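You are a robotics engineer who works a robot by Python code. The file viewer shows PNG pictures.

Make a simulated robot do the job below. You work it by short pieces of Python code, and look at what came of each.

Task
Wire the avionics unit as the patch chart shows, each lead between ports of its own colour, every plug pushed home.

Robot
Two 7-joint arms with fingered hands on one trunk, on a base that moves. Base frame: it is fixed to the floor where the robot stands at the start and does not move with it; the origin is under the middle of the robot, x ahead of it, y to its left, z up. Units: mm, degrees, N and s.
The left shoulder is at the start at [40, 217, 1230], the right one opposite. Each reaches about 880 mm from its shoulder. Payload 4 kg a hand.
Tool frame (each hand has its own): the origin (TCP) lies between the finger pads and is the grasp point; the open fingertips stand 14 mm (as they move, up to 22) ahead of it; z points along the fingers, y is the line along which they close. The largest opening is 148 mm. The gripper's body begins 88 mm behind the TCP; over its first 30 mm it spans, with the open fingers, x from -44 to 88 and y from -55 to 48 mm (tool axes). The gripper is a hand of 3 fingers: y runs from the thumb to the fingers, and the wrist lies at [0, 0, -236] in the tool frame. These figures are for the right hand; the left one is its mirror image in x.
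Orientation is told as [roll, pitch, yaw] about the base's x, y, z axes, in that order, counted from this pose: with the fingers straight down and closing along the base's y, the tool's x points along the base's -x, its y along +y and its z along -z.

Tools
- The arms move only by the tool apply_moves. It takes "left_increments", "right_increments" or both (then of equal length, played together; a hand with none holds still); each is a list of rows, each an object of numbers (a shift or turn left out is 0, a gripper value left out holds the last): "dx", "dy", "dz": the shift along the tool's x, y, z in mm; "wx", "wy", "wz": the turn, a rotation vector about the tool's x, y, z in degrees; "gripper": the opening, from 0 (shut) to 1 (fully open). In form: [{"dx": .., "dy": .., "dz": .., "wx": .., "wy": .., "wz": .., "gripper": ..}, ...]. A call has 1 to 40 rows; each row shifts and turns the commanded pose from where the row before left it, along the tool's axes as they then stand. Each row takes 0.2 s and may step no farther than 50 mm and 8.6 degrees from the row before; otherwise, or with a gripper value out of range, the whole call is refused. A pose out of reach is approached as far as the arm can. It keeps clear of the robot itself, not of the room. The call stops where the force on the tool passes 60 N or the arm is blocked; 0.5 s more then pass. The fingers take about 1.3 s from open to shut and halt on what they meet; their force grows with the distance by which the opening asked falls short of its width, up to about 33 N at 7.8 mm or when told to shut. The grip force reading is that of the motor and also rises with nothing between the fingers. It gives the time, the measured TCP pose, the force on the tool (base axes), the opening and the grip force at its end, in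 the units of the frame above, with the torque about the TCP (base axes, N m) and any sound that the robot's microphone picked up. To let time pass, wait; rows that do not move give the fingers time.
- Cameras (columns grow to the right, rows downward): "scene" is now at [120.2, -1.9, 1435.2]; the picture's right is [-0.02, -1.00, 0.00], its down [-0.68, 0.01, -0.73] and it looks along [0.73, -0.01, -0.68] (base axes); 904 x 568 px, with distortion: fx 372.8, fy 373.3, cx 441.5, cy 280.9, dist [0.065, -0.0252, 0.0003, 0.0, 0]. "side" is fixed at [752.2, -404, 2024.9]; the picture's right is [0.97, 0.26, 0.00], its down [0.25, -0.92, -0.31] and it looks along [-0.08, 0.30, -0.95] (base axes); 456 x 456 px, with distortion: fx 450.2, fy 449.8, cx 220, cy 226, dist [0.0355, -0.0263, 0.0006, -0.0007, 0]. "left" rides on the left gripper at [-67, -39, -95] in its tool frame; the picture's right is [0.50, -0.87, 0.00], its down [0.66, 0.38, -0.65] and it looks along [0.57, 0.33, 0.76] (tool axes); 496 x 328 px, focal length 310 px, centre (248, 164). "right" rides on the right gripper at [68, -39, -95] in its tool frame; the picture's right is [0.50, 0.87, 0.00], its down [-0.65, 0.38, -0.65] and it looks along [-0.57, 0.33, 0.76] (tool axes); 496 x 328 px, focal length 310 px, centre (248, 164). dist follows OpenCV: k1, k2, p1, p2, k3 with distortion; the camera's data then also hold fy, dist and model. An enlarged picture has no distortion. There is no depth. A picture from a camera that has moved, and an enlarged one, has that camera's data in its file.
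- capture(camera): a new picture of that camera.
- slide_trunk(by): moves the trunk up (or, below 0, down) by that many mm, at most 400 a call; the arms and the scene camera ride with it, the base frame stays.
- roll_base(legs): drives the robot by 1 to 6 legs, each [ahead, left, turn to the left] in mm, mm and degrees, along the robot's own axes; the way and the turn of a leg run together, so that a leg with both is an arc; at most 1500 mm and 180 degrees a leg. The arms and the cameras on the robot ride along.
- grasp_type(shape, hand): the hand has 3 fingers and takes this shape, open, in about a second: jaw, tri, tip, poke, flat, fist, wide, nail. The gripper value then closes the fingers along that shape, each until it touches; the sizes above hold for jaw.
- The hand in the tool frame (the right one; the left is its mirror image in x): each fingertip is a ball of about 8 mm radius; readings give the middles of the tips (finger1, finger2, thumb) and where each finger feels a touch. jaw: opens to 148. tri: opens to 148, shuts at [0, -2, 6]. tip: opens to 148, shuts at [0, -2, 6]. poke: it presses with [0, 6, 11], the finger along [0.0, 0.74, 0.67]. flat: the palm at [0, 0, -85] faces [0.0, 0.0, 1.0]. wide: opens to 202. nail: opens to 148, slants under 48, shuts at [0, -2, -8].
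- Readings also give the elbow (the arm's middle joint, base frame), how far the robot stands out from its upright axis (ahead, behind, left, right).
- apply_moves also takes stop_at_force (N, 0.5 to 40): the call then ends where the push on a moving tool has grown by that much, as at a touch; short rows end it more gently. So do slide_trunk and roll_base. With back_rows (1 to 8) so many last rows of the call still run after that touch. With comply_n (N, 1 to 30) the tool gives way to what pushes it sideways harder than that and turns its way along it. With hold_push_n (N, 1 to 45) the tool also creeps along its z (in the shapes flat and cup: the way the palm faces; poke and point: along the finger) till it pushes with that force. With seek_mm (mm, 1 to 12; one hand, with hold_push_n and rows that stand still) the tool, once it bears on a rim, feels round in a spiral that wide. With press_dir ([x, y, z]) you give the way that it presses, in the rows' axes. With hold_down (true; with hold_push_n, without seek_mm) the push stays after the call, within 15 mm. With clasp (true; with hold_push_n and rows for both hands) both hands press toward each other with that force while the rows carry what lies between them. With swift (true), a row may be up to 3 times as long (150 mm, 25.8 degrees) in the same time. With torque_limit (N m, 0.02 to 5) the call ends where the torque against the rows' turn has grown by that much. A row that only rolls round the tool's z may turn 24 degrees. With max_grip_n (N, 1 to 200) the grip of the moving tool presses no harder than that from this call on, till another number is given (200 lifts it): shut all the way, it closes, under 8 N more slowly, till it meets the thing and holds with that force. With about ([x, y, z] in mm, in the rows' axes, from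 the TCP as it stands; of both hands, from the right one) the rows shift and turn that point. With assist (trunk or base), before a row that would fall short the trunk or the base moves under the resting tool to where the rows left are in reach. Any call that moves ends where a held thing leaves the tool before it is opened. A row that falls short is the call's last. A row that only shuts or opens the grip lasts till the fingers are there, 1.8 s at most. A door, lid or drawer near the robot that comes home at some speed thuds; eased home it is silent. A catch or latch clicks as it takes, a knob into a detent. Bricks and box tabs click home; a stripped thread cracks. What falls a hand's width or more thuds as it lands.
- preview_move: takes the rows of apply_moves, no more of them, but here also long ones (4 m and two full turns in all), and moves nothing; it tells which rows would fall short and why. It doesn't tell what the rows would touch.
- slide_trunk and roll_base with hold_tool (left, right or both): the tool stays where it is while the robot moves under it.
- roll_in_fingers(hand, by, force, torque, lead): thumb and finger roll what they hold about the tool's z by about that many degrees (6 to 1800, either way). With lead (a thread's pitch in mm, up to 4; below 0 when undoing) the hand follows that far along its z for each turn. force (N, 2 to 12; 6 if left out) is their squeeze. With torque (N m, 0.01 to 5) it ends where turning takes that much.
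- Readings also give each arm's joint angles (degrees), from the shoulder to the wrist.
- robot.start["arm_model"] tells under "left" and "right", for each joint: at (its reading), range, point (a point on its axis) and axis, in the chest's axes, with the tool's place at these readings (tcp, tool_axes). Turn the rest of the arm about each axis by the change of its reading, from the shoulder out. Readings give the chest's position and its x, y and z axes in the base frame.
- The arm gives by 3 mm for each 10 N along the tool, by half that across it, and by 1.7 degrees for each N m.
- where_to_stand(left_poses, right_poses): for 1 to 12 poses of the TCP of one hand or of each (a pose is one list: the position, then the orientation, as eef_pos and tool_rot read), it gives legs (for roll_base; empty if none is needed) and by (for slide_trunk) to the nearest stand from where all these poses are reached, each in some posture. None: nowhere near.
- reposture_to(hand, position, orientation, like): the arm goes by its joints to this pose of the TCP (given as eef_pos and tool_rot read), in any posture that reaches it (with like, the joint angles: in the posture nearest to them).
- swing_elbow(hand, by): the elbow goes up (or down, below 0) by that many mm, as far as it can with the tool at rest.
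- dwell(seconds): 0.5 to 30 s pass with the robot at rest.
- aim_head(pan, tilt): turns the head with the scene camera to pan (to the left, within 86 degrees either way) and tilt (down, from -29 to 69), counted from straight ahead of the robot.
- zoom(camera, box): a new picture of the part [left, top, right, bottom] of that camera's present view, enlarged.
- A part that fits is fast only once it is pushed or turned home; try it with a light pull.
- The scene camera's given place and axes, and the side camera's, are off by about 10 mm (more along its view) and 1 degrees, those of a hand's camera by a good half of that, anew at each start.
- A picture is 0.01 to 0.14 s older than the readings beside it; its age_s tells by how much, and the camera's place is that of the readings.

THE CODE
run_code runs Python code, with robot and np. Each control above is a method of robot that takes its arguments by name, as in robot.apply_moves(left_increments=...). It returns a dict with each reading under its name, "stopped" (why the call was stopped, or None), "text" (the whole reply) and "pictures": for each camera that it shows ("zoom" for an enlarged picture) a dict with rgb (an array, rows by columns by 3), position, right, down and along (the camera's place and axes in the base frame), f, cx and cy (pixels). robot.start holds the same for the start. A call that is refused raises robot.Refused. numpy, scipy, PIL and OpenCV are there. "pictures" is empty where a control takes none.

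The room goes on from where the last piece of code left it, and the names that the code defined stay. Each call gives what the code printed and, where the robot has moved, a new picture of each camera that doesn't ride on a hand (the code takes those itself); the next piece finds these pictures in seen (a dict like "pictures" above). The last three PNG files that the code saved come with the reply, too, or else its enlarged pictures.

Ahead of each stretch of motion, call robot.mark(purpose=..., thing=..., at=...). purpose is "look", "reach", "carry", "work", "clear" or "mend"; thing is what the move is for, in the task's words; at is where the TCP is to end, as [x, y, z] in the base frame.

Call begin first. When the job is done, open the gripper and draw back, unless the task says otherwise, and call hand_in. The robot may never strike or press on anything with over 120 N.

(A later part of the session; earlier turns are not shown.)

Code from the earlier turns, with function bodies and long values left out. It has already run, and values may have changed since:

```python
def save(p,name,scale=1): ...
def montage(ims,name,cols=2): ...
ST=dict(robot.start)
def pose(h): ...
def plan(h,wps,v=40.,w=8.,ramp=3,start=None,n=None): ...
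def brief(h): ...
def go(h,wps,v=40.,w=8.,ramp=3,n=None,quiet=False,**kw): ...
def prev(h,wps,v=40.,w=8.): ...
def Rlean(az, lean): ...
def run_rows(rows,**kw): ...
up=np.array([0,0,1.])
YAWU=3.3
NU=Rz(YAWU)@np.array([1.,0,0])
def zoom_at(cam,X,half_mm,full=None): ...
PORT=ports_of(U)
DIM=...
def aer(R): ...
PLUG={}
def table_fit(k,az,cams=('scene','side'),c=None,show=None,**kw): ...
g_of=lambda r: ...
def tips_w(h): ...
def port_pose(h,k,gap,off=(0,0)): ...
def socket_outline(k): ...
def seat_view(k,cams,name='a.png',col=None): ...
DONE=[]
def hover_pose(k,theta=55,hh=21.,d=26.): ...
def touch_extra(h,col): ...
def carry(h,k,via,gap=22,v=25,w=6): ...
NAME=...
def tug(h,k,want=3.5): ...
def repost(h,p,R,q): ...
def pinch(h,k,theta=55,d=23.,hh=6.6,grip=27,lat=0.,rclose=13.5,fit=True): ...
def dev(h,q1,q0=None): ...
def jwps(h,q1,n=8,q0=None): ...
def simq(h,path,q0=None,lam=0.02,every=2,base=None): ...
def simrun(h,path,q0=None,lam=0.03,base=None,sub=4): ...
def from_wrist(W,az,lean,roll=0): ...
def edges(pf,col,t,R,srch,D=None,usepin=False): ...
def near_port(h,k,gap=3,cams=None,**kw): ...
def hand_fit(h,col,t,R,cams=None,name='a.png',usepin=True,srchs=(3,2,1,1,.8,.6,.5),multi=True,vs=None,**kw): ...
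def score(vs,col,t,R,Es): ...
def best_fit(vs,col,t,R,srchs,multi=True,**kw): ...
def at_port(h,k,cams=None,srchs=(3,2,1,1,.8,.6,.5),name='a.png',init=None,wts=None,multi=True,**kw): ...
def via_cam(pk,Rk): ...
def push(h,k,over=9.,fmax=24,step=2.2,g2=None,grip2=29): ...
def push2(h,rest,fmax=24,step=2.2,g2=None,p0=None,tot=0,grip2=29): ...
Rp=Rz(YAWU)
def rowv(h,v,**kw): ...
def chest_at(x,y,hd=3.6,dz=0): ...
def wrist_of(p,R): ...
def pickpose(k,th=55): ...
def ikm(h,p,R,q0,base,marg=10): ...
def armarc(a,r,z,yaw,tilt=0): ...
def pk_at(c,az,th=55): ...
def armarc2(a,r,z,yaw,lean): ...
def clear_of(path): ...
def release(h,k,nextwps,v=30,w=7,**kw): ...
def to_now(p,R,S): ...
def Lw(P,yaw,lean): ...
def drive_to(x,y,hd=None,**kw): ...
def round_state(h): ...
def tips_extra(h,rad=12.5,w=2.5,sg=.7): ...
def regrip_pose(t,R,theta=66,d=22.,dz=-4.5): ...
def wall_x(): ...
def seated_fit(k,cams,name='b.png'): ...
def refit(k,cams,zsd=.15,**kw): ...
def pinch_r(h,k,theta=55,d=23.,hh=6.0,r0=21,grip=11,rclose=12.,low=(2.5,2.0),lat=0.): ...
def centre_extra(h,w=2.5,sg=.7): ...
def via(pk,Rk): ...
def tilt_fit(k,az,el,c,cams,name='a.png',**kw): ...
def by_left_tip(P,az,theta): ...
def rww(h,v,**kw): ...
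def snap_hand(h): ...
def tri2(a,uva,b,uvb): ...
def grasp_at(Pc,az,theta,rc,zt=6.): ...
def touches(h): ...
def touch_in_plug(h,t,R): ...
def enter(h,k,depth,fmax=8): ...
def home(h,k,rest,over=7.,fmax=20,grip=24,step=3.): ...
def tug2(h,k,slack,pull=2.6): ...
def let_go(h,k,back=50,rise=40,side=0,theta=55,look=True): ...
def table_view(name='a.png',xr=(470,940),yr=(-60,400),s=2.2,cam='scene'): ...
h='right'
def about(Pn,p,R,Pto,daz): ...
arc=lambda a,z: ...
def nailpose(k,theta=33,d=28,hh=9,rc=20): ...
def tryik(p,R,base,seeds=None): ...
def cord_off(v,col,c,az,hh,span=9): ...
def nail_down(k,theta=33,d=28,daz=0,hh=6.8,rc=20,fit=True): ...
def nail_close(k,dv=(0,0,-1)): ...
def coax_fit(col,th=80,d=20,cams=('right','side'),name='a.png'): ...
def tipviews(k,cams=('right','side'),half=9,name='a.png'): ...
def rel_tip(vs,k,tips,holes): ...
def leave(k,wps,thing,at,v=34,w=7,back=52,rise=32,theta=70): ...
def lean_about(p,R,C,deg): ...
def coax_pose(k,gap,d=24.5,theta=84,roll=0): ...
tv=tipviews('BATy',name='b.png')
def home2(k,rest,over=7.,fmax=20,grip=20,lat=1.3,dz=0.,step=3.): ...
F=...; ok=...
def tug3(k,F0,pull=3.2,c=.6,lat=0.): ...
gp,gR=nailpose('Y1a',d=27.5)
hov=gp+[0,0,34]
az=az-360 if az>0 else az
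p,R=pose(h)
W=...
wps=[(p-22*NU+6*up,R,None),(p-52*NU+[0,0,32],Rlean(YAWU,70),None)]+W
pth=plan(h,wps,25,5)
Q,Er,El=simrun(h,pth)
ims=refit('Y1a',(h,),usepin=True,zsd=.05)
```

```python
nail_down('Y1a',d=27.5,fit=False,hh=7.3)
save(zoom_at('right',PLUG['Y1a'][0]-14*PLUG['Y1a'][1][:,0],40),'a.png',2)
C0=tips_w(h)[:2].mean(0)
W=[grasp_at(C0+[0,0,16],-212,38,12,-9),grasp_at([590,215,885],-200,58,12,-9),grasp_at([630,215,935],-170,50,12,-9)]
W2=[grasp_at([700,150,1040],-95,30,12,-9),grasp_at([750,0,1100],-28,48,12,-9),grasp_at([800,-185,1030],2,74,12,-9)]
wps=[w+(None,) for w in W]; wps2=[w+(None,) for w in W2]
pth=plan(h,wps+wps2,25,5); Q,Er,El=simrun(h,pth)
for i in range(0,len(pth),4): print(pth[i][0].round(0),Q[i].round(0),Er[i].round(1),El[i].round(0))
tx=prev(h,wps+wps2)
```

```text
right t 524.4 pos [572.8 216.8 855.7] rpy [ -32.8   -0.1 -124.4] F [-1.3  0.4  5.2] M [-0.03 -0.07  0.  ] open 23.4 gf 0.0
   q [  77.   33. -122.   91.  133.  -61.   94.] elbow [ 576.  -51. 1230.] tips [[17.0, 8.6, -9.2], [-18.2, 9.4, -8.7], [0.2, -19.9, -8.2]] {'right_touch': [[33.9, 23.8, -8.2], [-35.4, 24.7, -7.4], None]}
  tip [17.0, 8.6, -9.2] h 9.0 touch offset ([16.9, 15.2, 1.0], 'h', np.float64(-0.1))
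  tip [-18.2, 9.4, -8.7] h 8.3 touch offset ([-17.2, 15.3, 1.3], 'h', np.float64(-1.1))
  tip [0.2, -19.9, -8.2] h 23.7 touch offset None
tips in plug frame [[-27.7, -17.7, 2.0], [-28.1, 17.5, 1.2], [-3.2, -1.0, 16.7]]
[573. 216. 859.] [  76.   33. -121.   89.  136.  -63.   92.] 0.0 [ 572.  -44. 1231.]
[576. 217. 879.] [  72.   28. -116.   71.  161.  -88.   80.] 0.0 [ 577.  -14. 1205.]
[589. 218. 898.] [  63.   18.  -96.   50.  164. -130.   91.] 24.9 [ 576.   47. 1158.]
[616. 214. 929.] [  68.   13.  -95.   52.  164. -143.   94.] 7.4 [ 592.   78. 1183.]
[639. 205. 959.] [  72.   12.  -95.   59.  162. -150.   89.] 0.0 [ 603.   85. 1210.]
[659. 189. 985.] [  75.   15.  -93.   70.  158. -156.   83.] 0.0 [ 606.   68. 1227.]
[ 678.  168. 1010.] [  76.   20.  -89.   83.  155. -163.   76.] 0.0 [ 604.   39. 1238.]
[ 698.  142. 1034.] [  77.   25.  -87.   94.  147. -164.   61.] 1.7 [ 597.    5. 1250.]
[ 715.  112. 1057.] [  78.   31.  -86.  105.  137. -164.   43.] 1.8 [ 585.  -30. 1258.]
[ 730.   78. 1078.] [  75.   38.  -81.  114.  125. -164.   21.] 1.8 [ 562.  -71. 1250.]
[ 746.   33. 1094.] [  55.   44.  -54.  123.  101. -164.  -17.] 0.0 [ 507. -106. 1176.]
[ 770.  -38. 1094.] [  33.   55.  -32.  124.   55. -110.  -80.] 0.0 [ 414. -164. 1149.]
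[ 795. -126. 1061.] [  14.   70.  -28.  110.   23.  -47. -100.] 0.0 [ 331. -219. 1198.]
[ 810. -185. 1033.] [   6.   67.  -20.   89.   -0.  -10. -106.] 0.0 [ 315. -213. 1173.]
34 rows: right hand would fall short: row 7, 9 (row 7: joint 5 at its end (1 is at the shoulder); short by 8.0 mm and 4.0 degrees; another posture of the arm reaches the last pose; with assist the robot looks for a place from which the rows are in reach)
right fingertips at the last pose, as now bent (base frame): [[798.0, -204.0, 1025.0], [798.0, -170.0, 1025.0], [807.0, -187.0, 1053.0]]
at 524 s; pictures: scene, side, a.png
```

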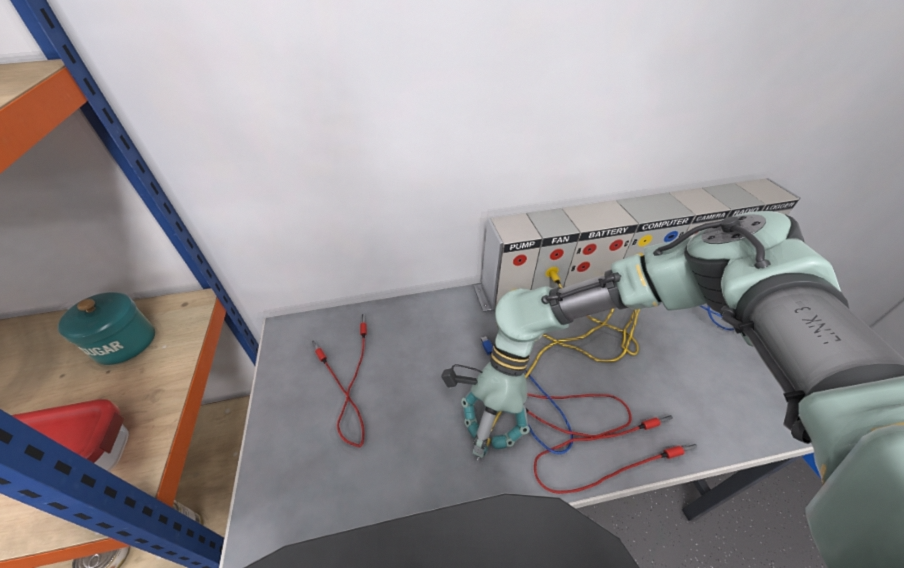

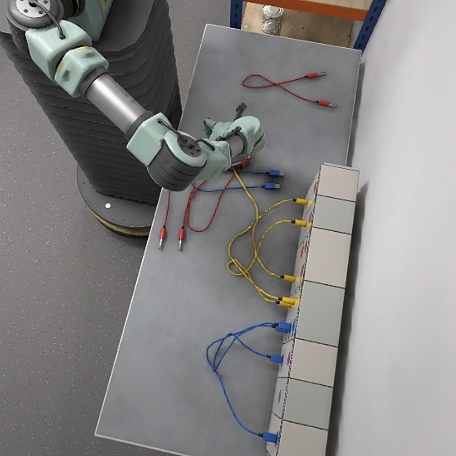

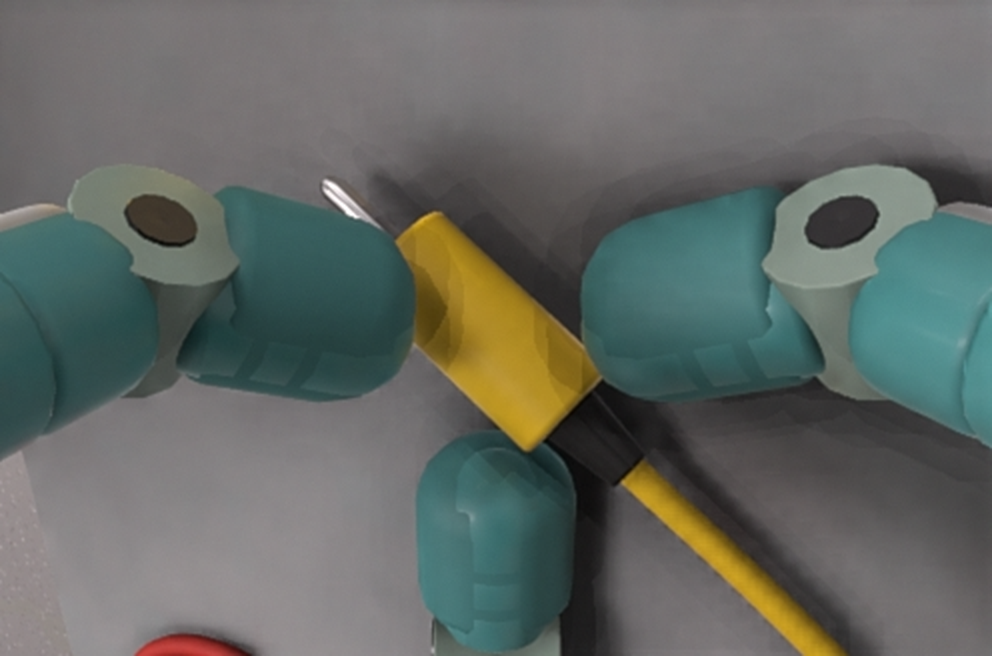

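```python
import inspect
from PIL import Image
for c,n in (('right','a.png'),('side','b.png'),('scene','c.png')):
    r=robot.capture(camera=c); im=Image.fromarray(r['pictures'][c]['rgb']); im=im.resize((im.width*2,im.height*2),Image.LANCZOS) if c!='scene' else im.resize((int(im.width*1.5),int(im.height*1.5)),Image.LANCZOS); im.save(n)
brief(h); print(tips_w(h))
```

```text
right t 524.4 pos [572.8 216.8 855.7] rpy [ -32.8   -0.1 -124.4] F [-1.3  0.4  5.2] M [-0.03 -0.07  0.  ] open 23.4 gf 0.0
   q [  77.   33. -122.   91.  133.  -61.   94.] elbow [ 576.  -51. 1230.] tips [[17.0, 8.6, -9.2], [-18.2, 9.4, -8.7], [0.2, -19.9, -8.2]] {'right_touch': [[33.9, 23.8, -8.2], [-35.4, 24.7, -7.4], None]}
[[592.484 223.932 858.745]
 [572.928 194.66  857.953]
 [562.794 223.931 873.372]]
at 524 s; pictures: a.png, b.png, c.png
```

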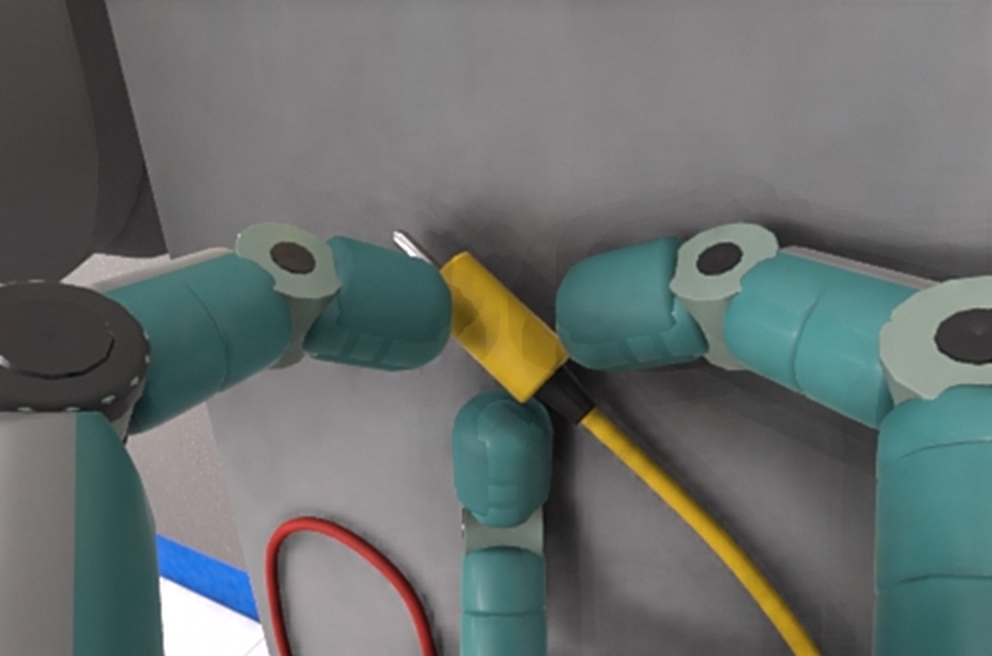

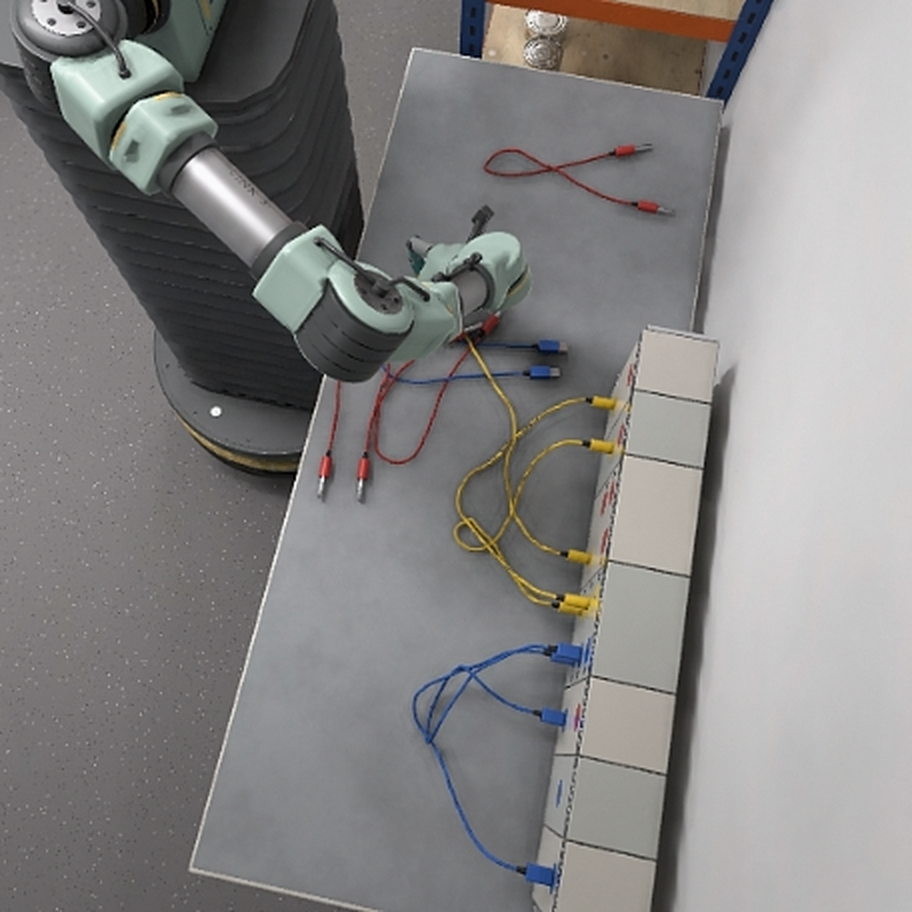

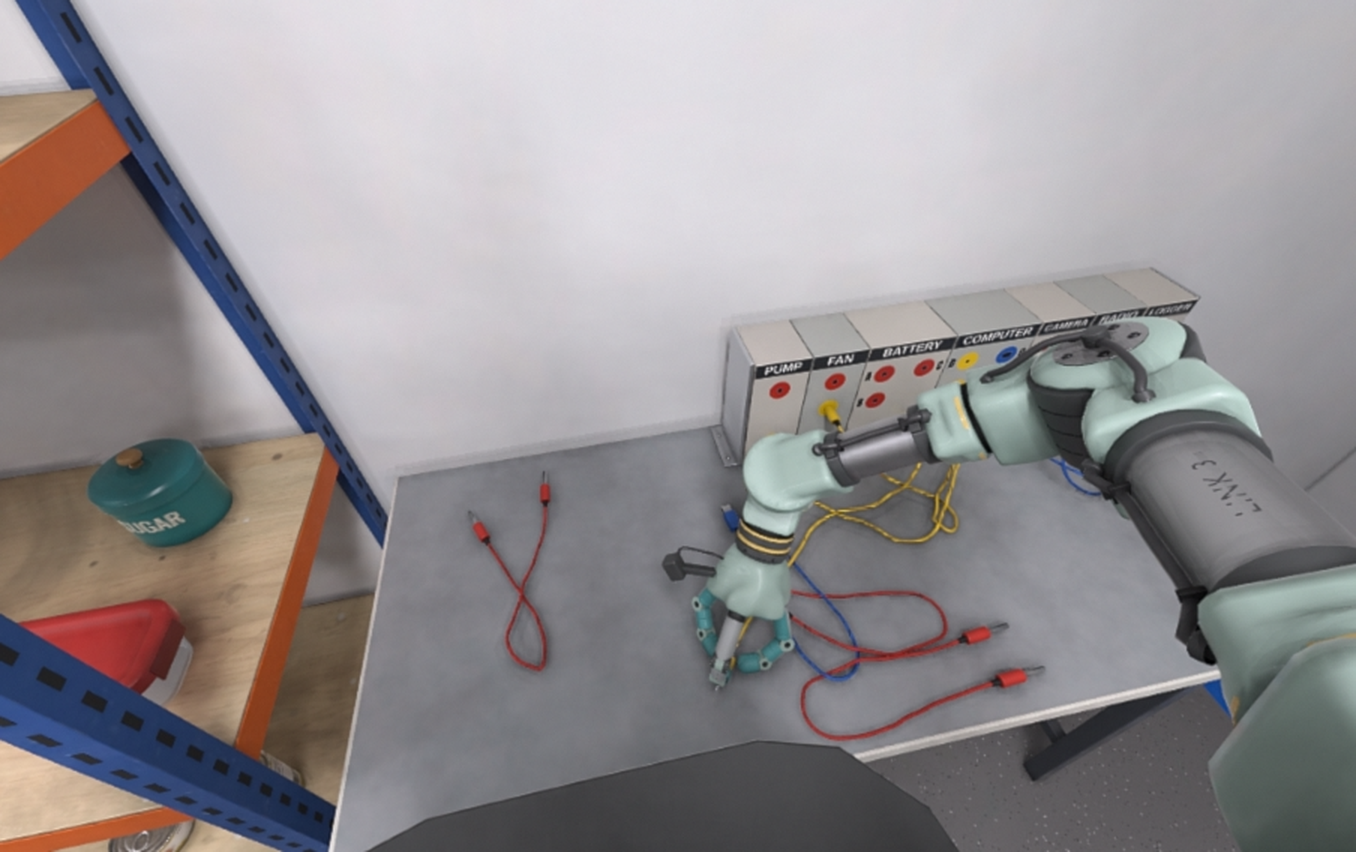

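```python
print(PORT['D'],PORT['BATy'])
def Wp(C,az,th,rc=12,zt=-9): 
    p,R=grasp_at(C,az,th,rc,zt); return (p,R,None)
wps=[Wp([600,196,880],-208,37),Wp([655,150,925],-160,42),Wp([715,60,1010],-92,38),Wp([755,-70,1055],-30,48),Wp([800,-190,1030],2,72)]
prev(h,wps,30,8)
Q,Er,El=simrun(h,plan(h,wps,30,8))
for q,e,el in list(zip(Q,Er,El))[::3]: print(q.round(),round(e,1),el.round())
```

```text
[ 885.499 -194.614 1000.455] [ 881.316 -129.254  900.445]
32 rows: every row is in reach
right fingertips at the last pose, as now bent (base frame): [[798.0, -209.0, 1025.0], [798.0, -175.0, 1025.0], [808.0, -192.0, 1052.0]]
[  76.   33. -121.   88.  136.  -64.   91.] 0.0 [ 572.  -43. 1232.]
[  78.   27. -119.   72.  153.  -90.   77.] 0.0 [ 588.  -11. 1237.]
[  79.   19. -120.   61.  157. -110.   67.] 0.0 [ 604.   39. 1241.]
[  82.   17. -120.   62.  152. -121.   55.] 0.0 [ 611.   55. 1257.]
[  85.   20. -118.   72.  141. -125.   44.] 0.0 [ 611.   36. 1281.]
[  88.   26. -114.   87.  127. -128.   33.] 0.0 [ 601.   -4. 1298.]
[  87.   36. -109.  101.  112. -131.   17.] 0.0 [ 576.  -59. 1299.]
[  83.   48. -101.  112.   91. -127.   -9.] 0.0 [ 531. -122. 1285.]
[  78.   63.  -97.  119.   62. -102.  -47.] 0.0 [ 458. -186. 1281.]
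[ 72.  77. -99. 111.  25. -56. -72.] 0.0 [ 378. -226. 1285.]
[ 54.  79. -88.  91. -39. -23. -40.] 0.0 [ 356. -231. 1265.]
at 524 s; pictures: scene, side
```

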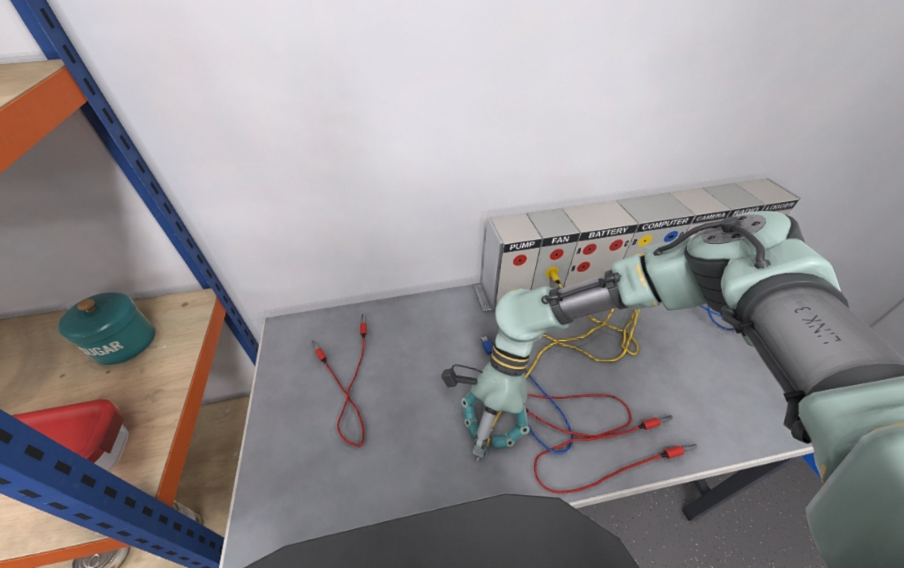

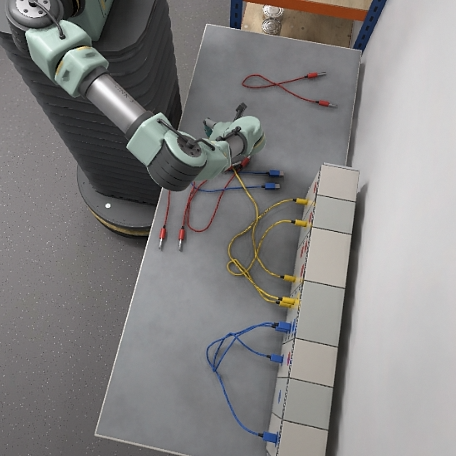

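```python
k='Y1a'; t,R=PLUG[k]
robot.mark(purpose='reach',thing='free plug of the yellow BATTERY lead',at=[572,217,855])
nail_close(k,dv=(1.0*R[0,0],1.0*R[1,0],0))
r=robot.capture(camera='right'); im=Image.fromarray(r['pictures']['right']['rgb']); im.resize((992,656),Image.LANCZOS).save('a.png')
print('tips in plug frame',((tips_w(h)-t)@R).round(1).tolist())
```

```text
right t 526.1 pos [571.6 217.4 856. ] rpy [ -33.    -0.2 -124.4] F [-0.2 -0.8  3.7] M [ 0.02  0.05 -0.01] open 15.9 gf 16.5
   q [  77.   33. -122.   91.  133.  -60.   94.] elbow [ 577.  -46. 1231.] tips [[13.0, 6.5, -10.0], [-13.1, 6.0, -10.1], [-0.3, -9.7, -12.7]] {'right_touch': [[5.7, 6.9, -2.9], [-7.1, 6.6, -2.7], [0.6, -3.9, -7.3]]}
  tip [13.0, 6.5, -10.0] h 11.1 touch offset ([-7.3, 0.4, 7.1], 'h', np.float64(5.0))
  tip [-13.1, 6.0, -10.1] h 11.5 touch offset ([6.0, 0.6, 7.4], 'h', np.float64(5.0))
  tip [-0.3, -9.7, -12.7] h 22.2 touch offset ([0.9, 5.8, 5.4], 'h', np.float64(14.5))
touch in plug frame [[-21.5, -6.3, -2.0], [-21.1, 6.5, -2.0], [-14.8, -1.2, 7.5]]
tips in plug frame [[-25.0, -13.6, 4.1], [-24.6, 12.5, 4.5], [-12.9, -0.3, 15.2]]
at 526 s; pictures: scene, side, a.png
```

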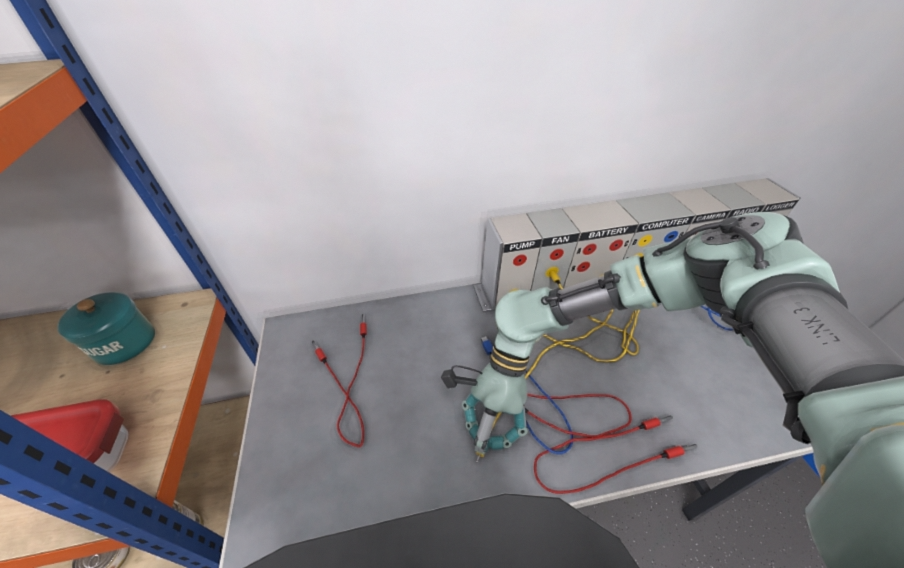

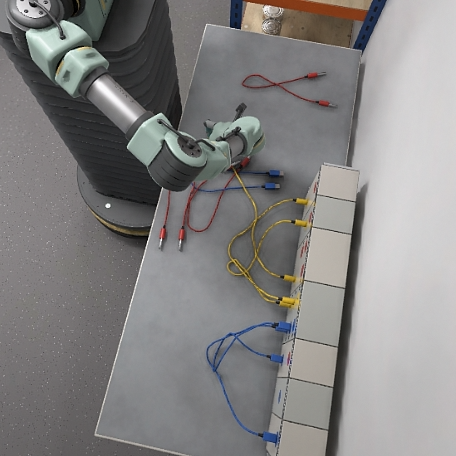

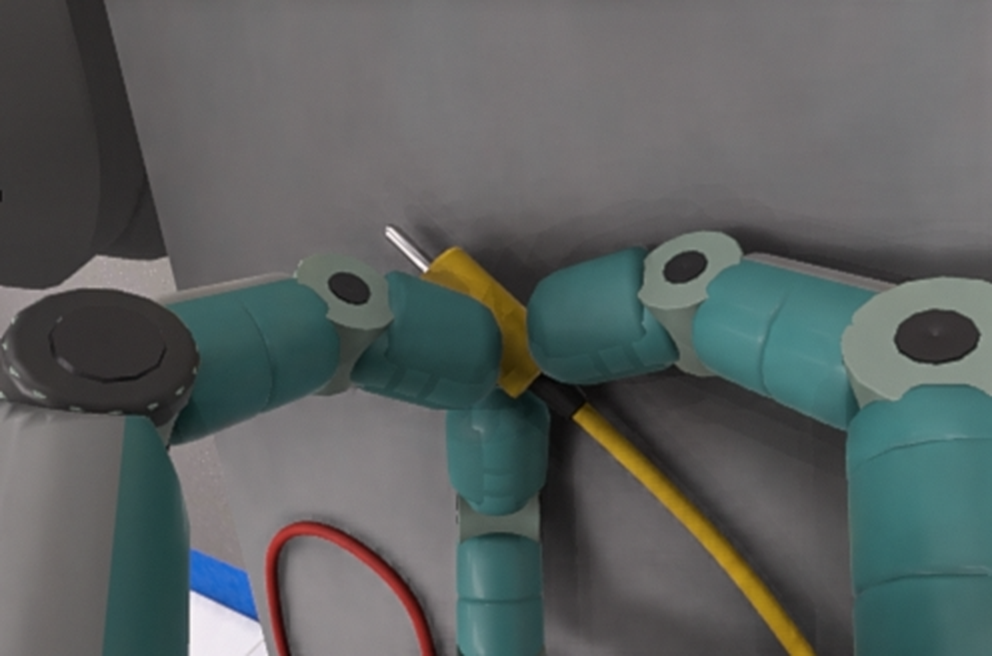

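```python
robot.mark(purpose='carry',thing='yellow plug to COMPUTER D',at=[800,-190,1025])
p,Rt=pose(h)
wps=[(p+[3,-2,12],Rt,None),Wp([602,196,888],-206,38),Wp([655,150,930],-160,43),Wp([715,60,1010],-92,40)]
go(h,wps,v=24,w=7.5,ramp=4,max_grip_n=14); touches(h)
r=robot.capture(camera='right'); im=Image.fromarray(r['pictures']['right']['rgb']); im.resize((992,656),Image.LANCZOS).save('a.png')
```

```text
right t 530.9 pos [ 713.9   48.  1004.6] rpy [-40.    0.   -2.3] F [-0.3  0.  -0.3] M [-0.02 -0.04  0.01] open 12.1 gf 9.6
   q [  86.   31. -108.   94.  123. -138.   33.] elbow [ 593.  -31. 1285.] tips [[11.3, 5.5, -9.7], [-11.7, 4.4, -10.4], [0.5, -12.6, -8.6]] {'right_touch': [[6.5, 1.7, -3.1], [-5.9, 1.7, -3.1], [0.1, -7.0, -2.6]]}
  tip [11.3, 5.5, -9.7] h 158.8 touch offset ([-4.8, -3.8, 6.6], 'h', np.float64(156.2))
  tip [-11.7, 4.4, -10.4] h 160.0 touch offset ([5.8, -2.7, 7.3], 'h', np.float64(156.2))
  tip [0.5, -12.6, -8.6] h 169.6 touch offset ([-0.4, 5.6, 6.0], 'h', np.float64(161.4))
at 531 s; pictures: scene, side, a.png
```

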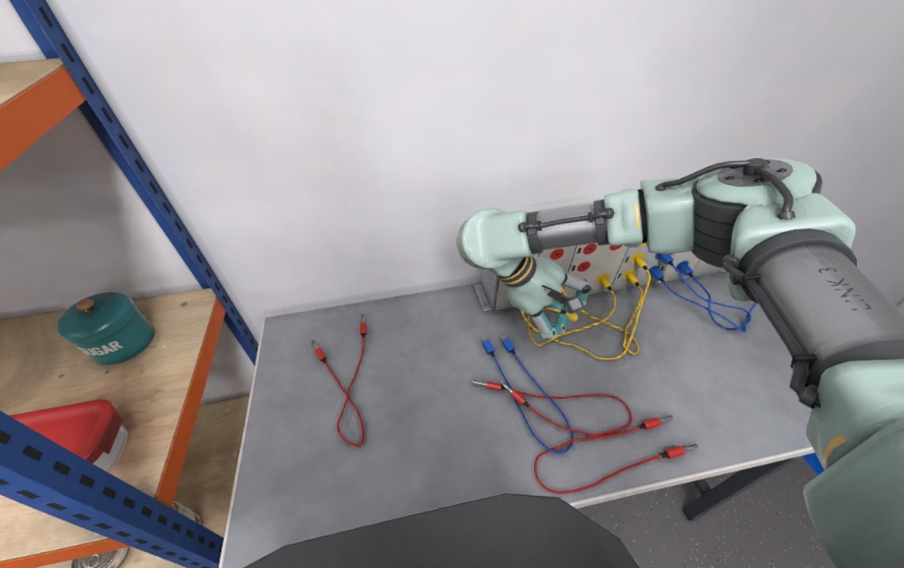

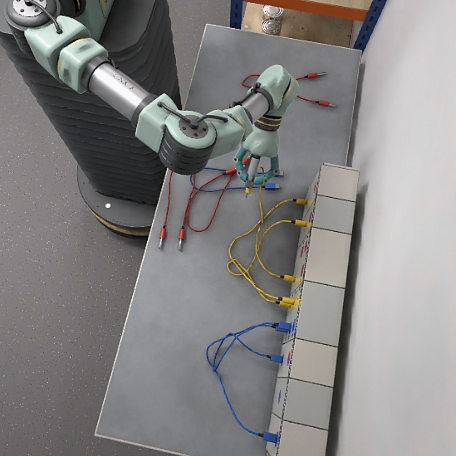

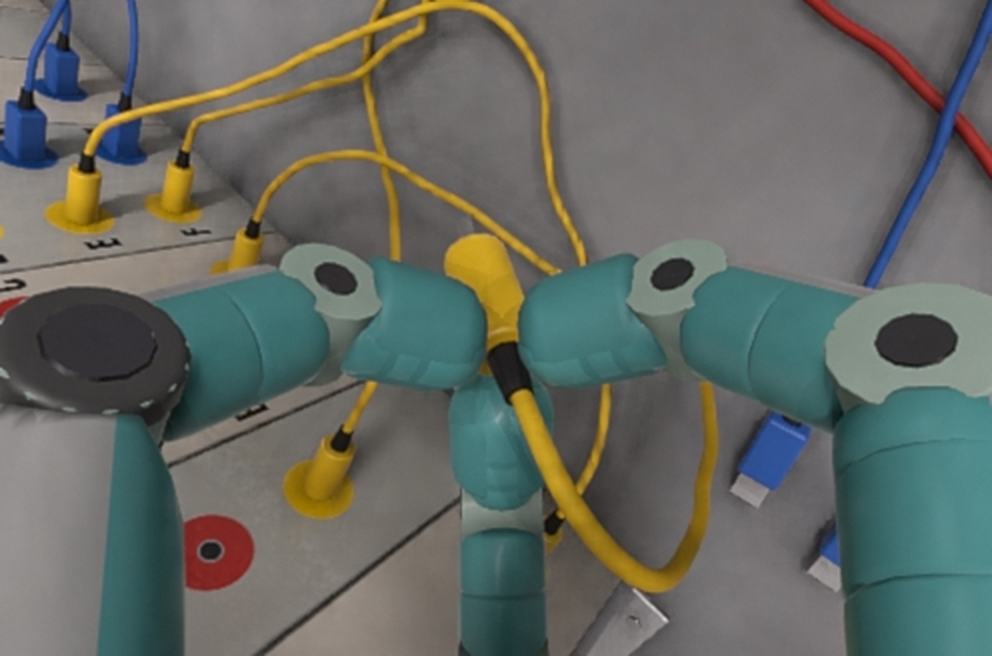

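```python
t,R=coax_fit('y',th=78,d=22,cams=('right','side','scene'))
print('tips in plug frame',((tips_w(h)-t)@R).round(1).tolist())
```

```text
fit t [712.27  29.43 992.52] az/el/roll [-91.7 -34.9   0.3] n [(80, 11, 55), (60, 41, 6), (73, 24, 34)] scores [199, 198, 199, 199, 197]
tips in plug frame [[-33.1, -10.1, -3.6], [-33.3, 12.9, -2.3], [-27.2, 0.6, 13.6]] theta 74.9
axis in tool [-0.009 -0.26   0.966] front in tool [ 0.9 -6.5 21.2]
tips in plug frame [[-33.1, -10.1, -3.6], [-33.3, 12.9, -2.3], [-27.2, 0.6, 13.6]]
at 531 s; pictures: a.png
```

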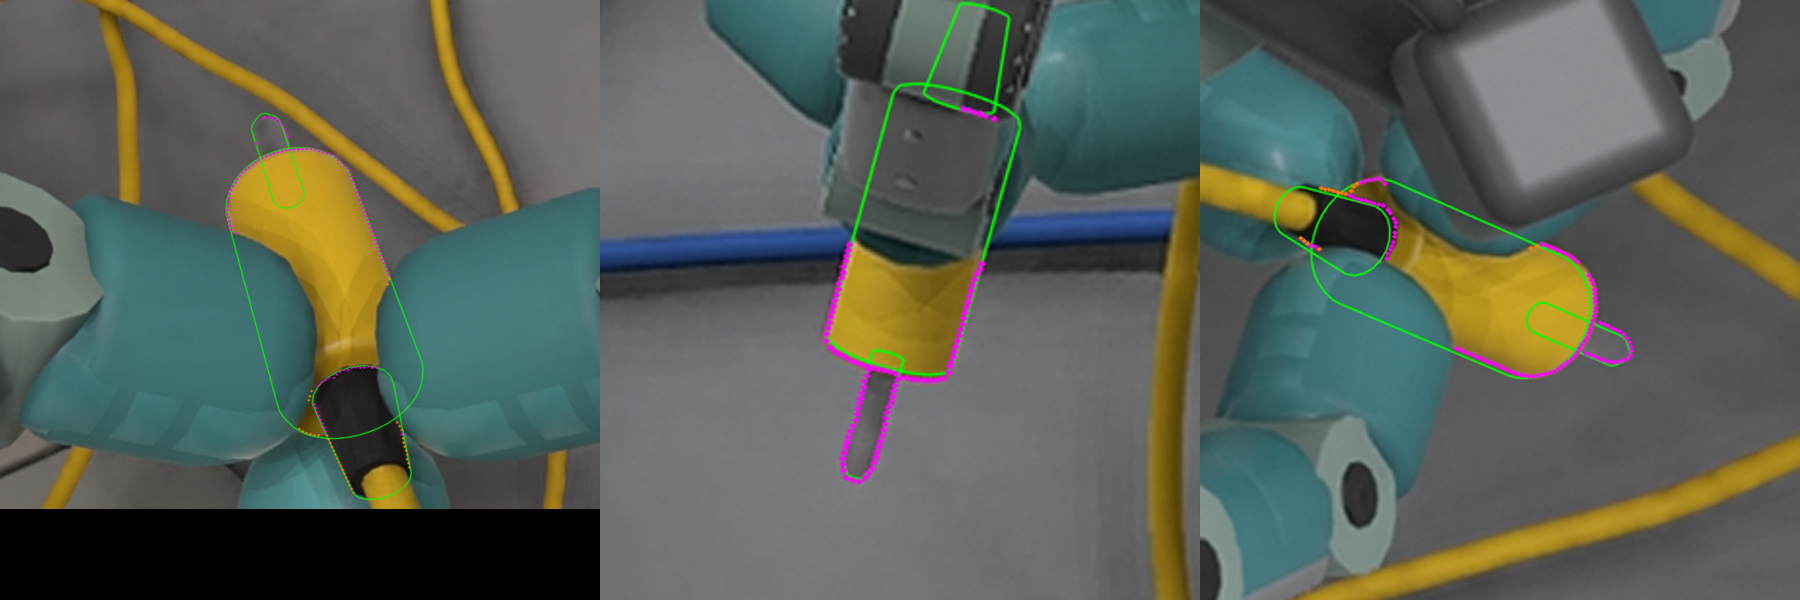

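```python
pp,RR=port_pose(h,'D',12)
wps=[Wp([752,-70,1050],-32,50),(pp-38*NU+[0,12,16],Rlean(0,70),None),(pp,RR,None)]
print(pp.round(1),DIM['y'])
t_=prev(h,wps,28,7)
if 'every row is in reach' in t_:
    robot.mark(purpose='carry',thing='yellow plug to COMPUTER D',at=pp.round().tolist())
    go(h,wps,v=26,w=7,ramp=4); touches(h)
    t,R,vs=at_port(h,'D')
```

```text
[ 837.8 -196.6  999.7] {'L': 28.4, 'W': 13.9, 'r': 1.0, 'PL': 13.6, 'PW': 3.4, 'R1': 3.85, 'R2': 2.7, 'RL': 10.0, 'C': 1.5, 'CK': 0.9}
19 rows: every row is in reach
right fingertips at the last pose, as now bent (base frame): [[829.0, -208.0, 998.0], [827.0, -186.0, 998.0], [833.0, -197.0, 1015.0]]
right t 535.6 pos [ 838.2 -197.4 1000.8] rpy [-75.   -0.1  93.3] F [-0.4 -0.2  0. ] M [0.   0.   0.02] open 6.8 gf 8.5
   q [ 39.  71. -70.  77. -77. -20. -10.] elbow [ 374. -219. 1210.] tips [[7.5, 4.7, -9.7], [-8.6, 3.8, -10.3], [0.2, -8.7, -10.5]] {'right_touch': [[2.0, 1.7, -5.8], [-2.6, 1.8, -6.0], [-0.3, -3.6, -6.1]]}
  tip [7.5, 4.7, -9.7] h 149.1 touch offset ([-5.5, -3.0, 3.9], 'h', np.float64(151.0))
  tip [-8.6, 3.8, -10.3] h 150.1 touch offset ([6.0, -2.0, 4.3], 'h', np.float64(150.9))
  tip [0.2, -8.7, -10.5] h 162.2 touch offset ([-0.5, 5.1, 4.4], 'h', np.float64(156.2))
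right [('D', 0.89), ('A', 1.0), ('B', 0.85)] [-1.49 -0.33 -0.67 -0.02  0.02 -0.08]
side [('D', 0.4), ('G', 0.64), ('C', 0.65), ('A', 0.72), ('CAMr', 0.89), ('B', 0.53)] [-0.01  0.    0.01  0.   -0.    0.02]
fit t [ 865.8  -194.96  994.71] az/el/roll [  4.  -12.    0.1] n [(61, 11, 0), (66, 41, 3)] scores [160, 161, 160, 160, 159]
tips in plug frame [[-38.4, -7.9, -4.0], [-38.8, 8.2, -3.1], [-38.4, -0.6, 9.4]] theta 87.0
D tip (gap,left,up) [ 6.38  0.99 -8.58] yaw/pitch/roll [  0.3 -12.    0.1]
at 536 s; pictures: scene, side, a.png
```

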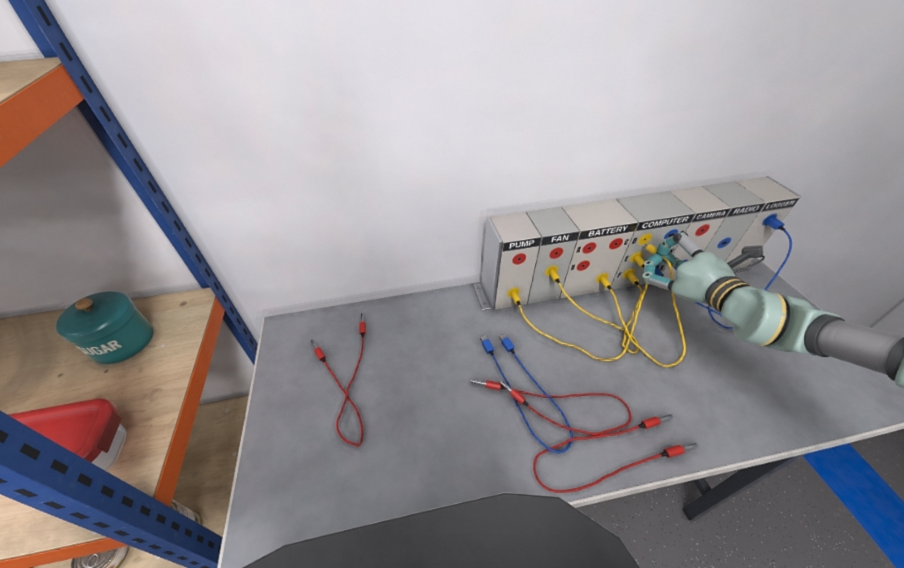

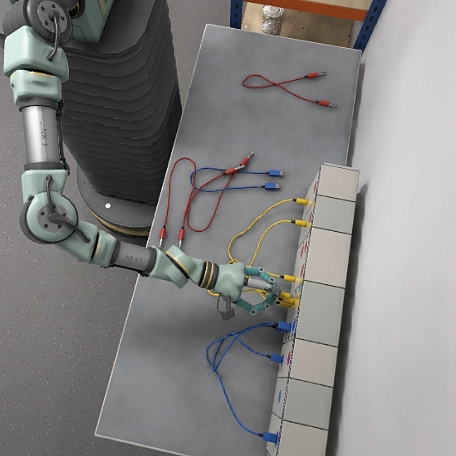

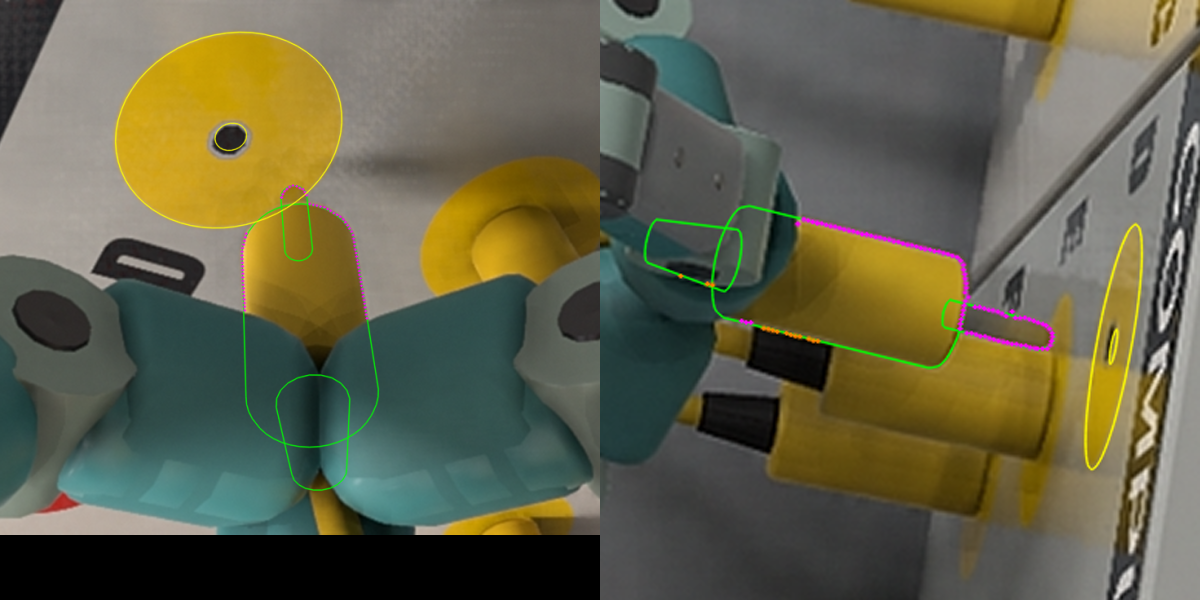

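```python
pp,RR=port_pose(h,'D',5)
print(pp.round(1))
go(h,[(pp,RR,None)],v=6,w=3.5,ramp=2); touches(h)
t,R,vs=at_port(h,'D')
```

```text
[ 838.7 -198.1 1000.6]
right t 538.1 pos [ 838.6 -197.5 1000. ] rpy [-86.9   0.1  93. ] F [-0.2 -0.1 -0.1] M [-0.01  0.01 -0.03] open 2.4 gf 0.6
   q [ 33.  66. -68.  70. -85. -38.   6.] elbow [ 378. -208. 1181.] tips [[8.0, 4.9, -8.1], [-8.7, 5.9, -8.5], [-0.3, -9.4, -8.0]] {'right_touch': [[2.3, 1.3, -7.0], [-3.4, 2.6, -6.1], [0.0, -2.0, -5.9]]}
  tip [8.0, 4.9, -8.1] h 145.9 touch offset ([-5.7, -3.6, 1.1], 'h', np.float64(149.4))
  tip [-8.7, 5.9, -8.5] h 144.9 touch offset ([5.3, -3.3, 2.4], 'h', np.float64(148.0))
  tip [-0.3, -9.4, -8.0] h 160.1 touch offset ([0.3, 7.4, 2.1], 'h', np.float64(152.6))
right [('D', 0.85), ('A', 1.0), ('B', 0.65)] [-0.82 -0.58 -0.42  0.01 -0.   -0.06]
side [('D', 0.44), ('G', 0.64), ('C', 0.68), ('A', 0.72), ('CAMr', 0.92), ('B', 0.54)] [-0.01  0.    0.01  0.   -0.    0.02]
fit t [ 868.48 -193.42  997.01] az/el/roll [ 5.5 -4.5 -0.1] n [(35, 8, 1), (81, 44, 0)] scores [146, 147, 147, 147, 146]
tips in plug frame [[-38.6, -8.8, -4.5], [-38.2, 7.9, -5.5], [-38.5, -0.5, 9.8]] theta 87.1
D tip (gap,left,up) [ 3.36  2.73 -4.52] yaw/pitch/roll [ 1.9 -4.5 -0.1]
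at 538 s; pictures: scene, side, a.png
```

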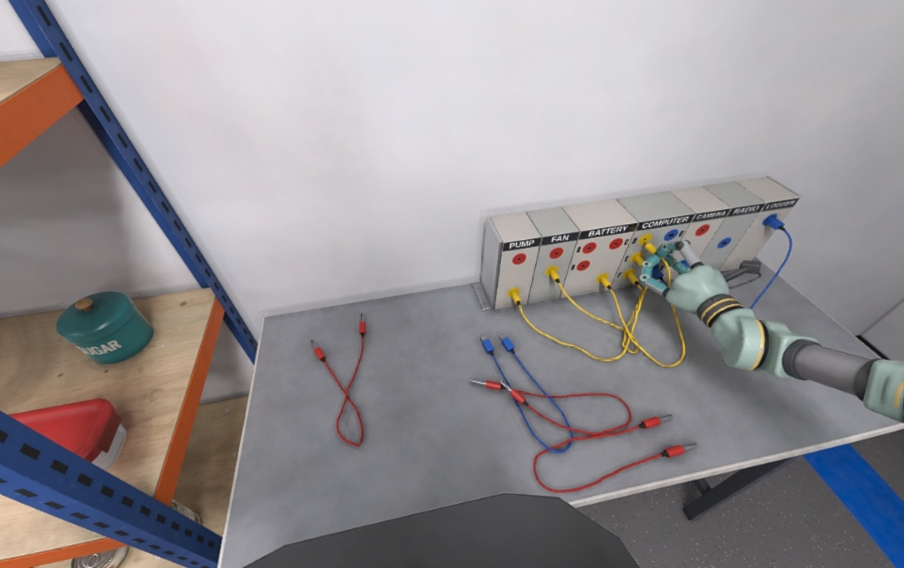

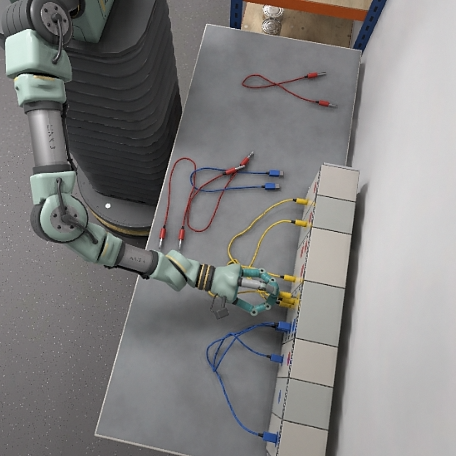

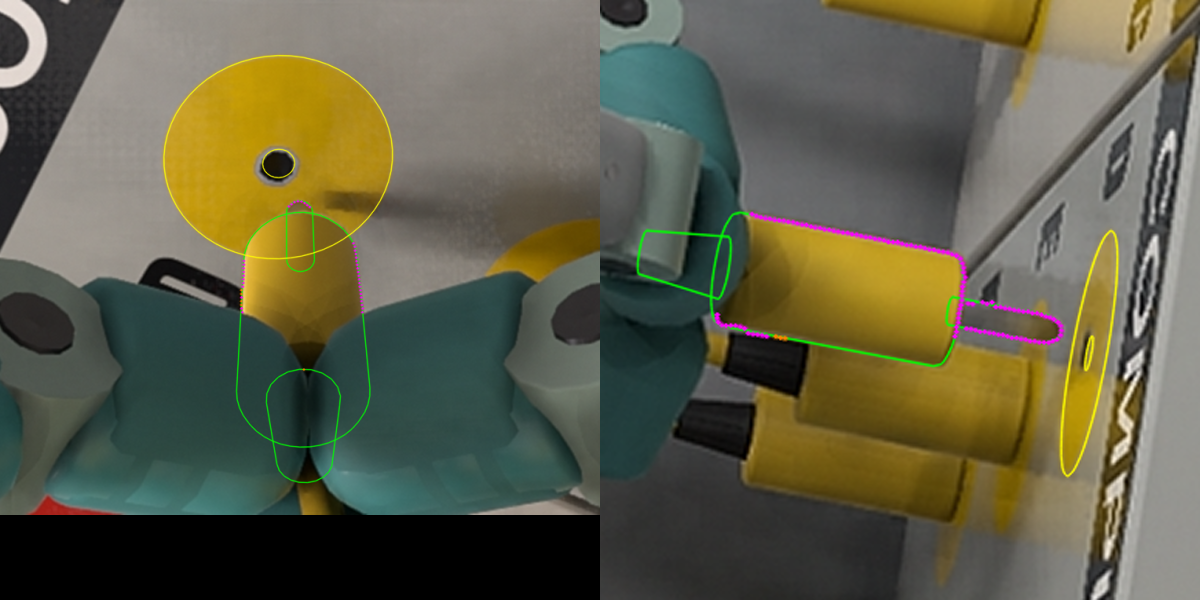

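```python
run_rows({h:[rowv(h,[.4,-1.35,2.25]),rowv(h,[.4,-1.35,2.25])]}); brief(h)
t,R,vs=at_port(h,'D')
tv=tipviews('D',name='b.png')
```

```text
right t 539.0 pos [ 839.8 -201.  1002.8] rpy [-86.9   0.1  93. ] F [-0.4 -0.2 -0.5] M [-0.02  0.01 -0.02] open 2.4 gf 0.6
   q [ 34.  67. -68.  70. -86. -38.   6.] elbow [ 380. -205. 1183.] tips [[8.0, 4.9, -8.1], [-8.7, 5.9, -8.5], [-0.3, -9.4, -8.0]] {'right_touch': [[1.7, 2.3, -7.3], [-3.2, 1.1, -5.8], [-0.3, -1.9, -6.0]]}
right [('D', 0.83), ('C', 0.4), ('A', 1.0), ('B', 0.58)] [-0.66 -0.65  0.79  0.1   0.   -0.  ]
side [('D', 0.44), ('G', 0.64), ('C', 0.68), ('A', 0.75), ('CAMr', 0.9), ('B', 0.58)] [-0.01  0.    0.01  0.   -0.    0.02]
fit t [ 870.1  -195.59 1001.39] az/el/roll [ 5.5 -3.  -0.1] n [(16, 6, 0), (75, 41, 1)] scores [122, 108, 122, 100, 122]
tips in plug frame [[-39.2, -10.1, -5.1], [-38.8, 6.6, -6.1], [-38.7, -1.8, 9.2]] theta 87.5
D tip (gap,left,up) [1.85 0.45 0.22] yaw/pitch/roll [ 1.9 -3.  -0.1]
at 539 s; pictures: scene, side, a.png, b.png
```

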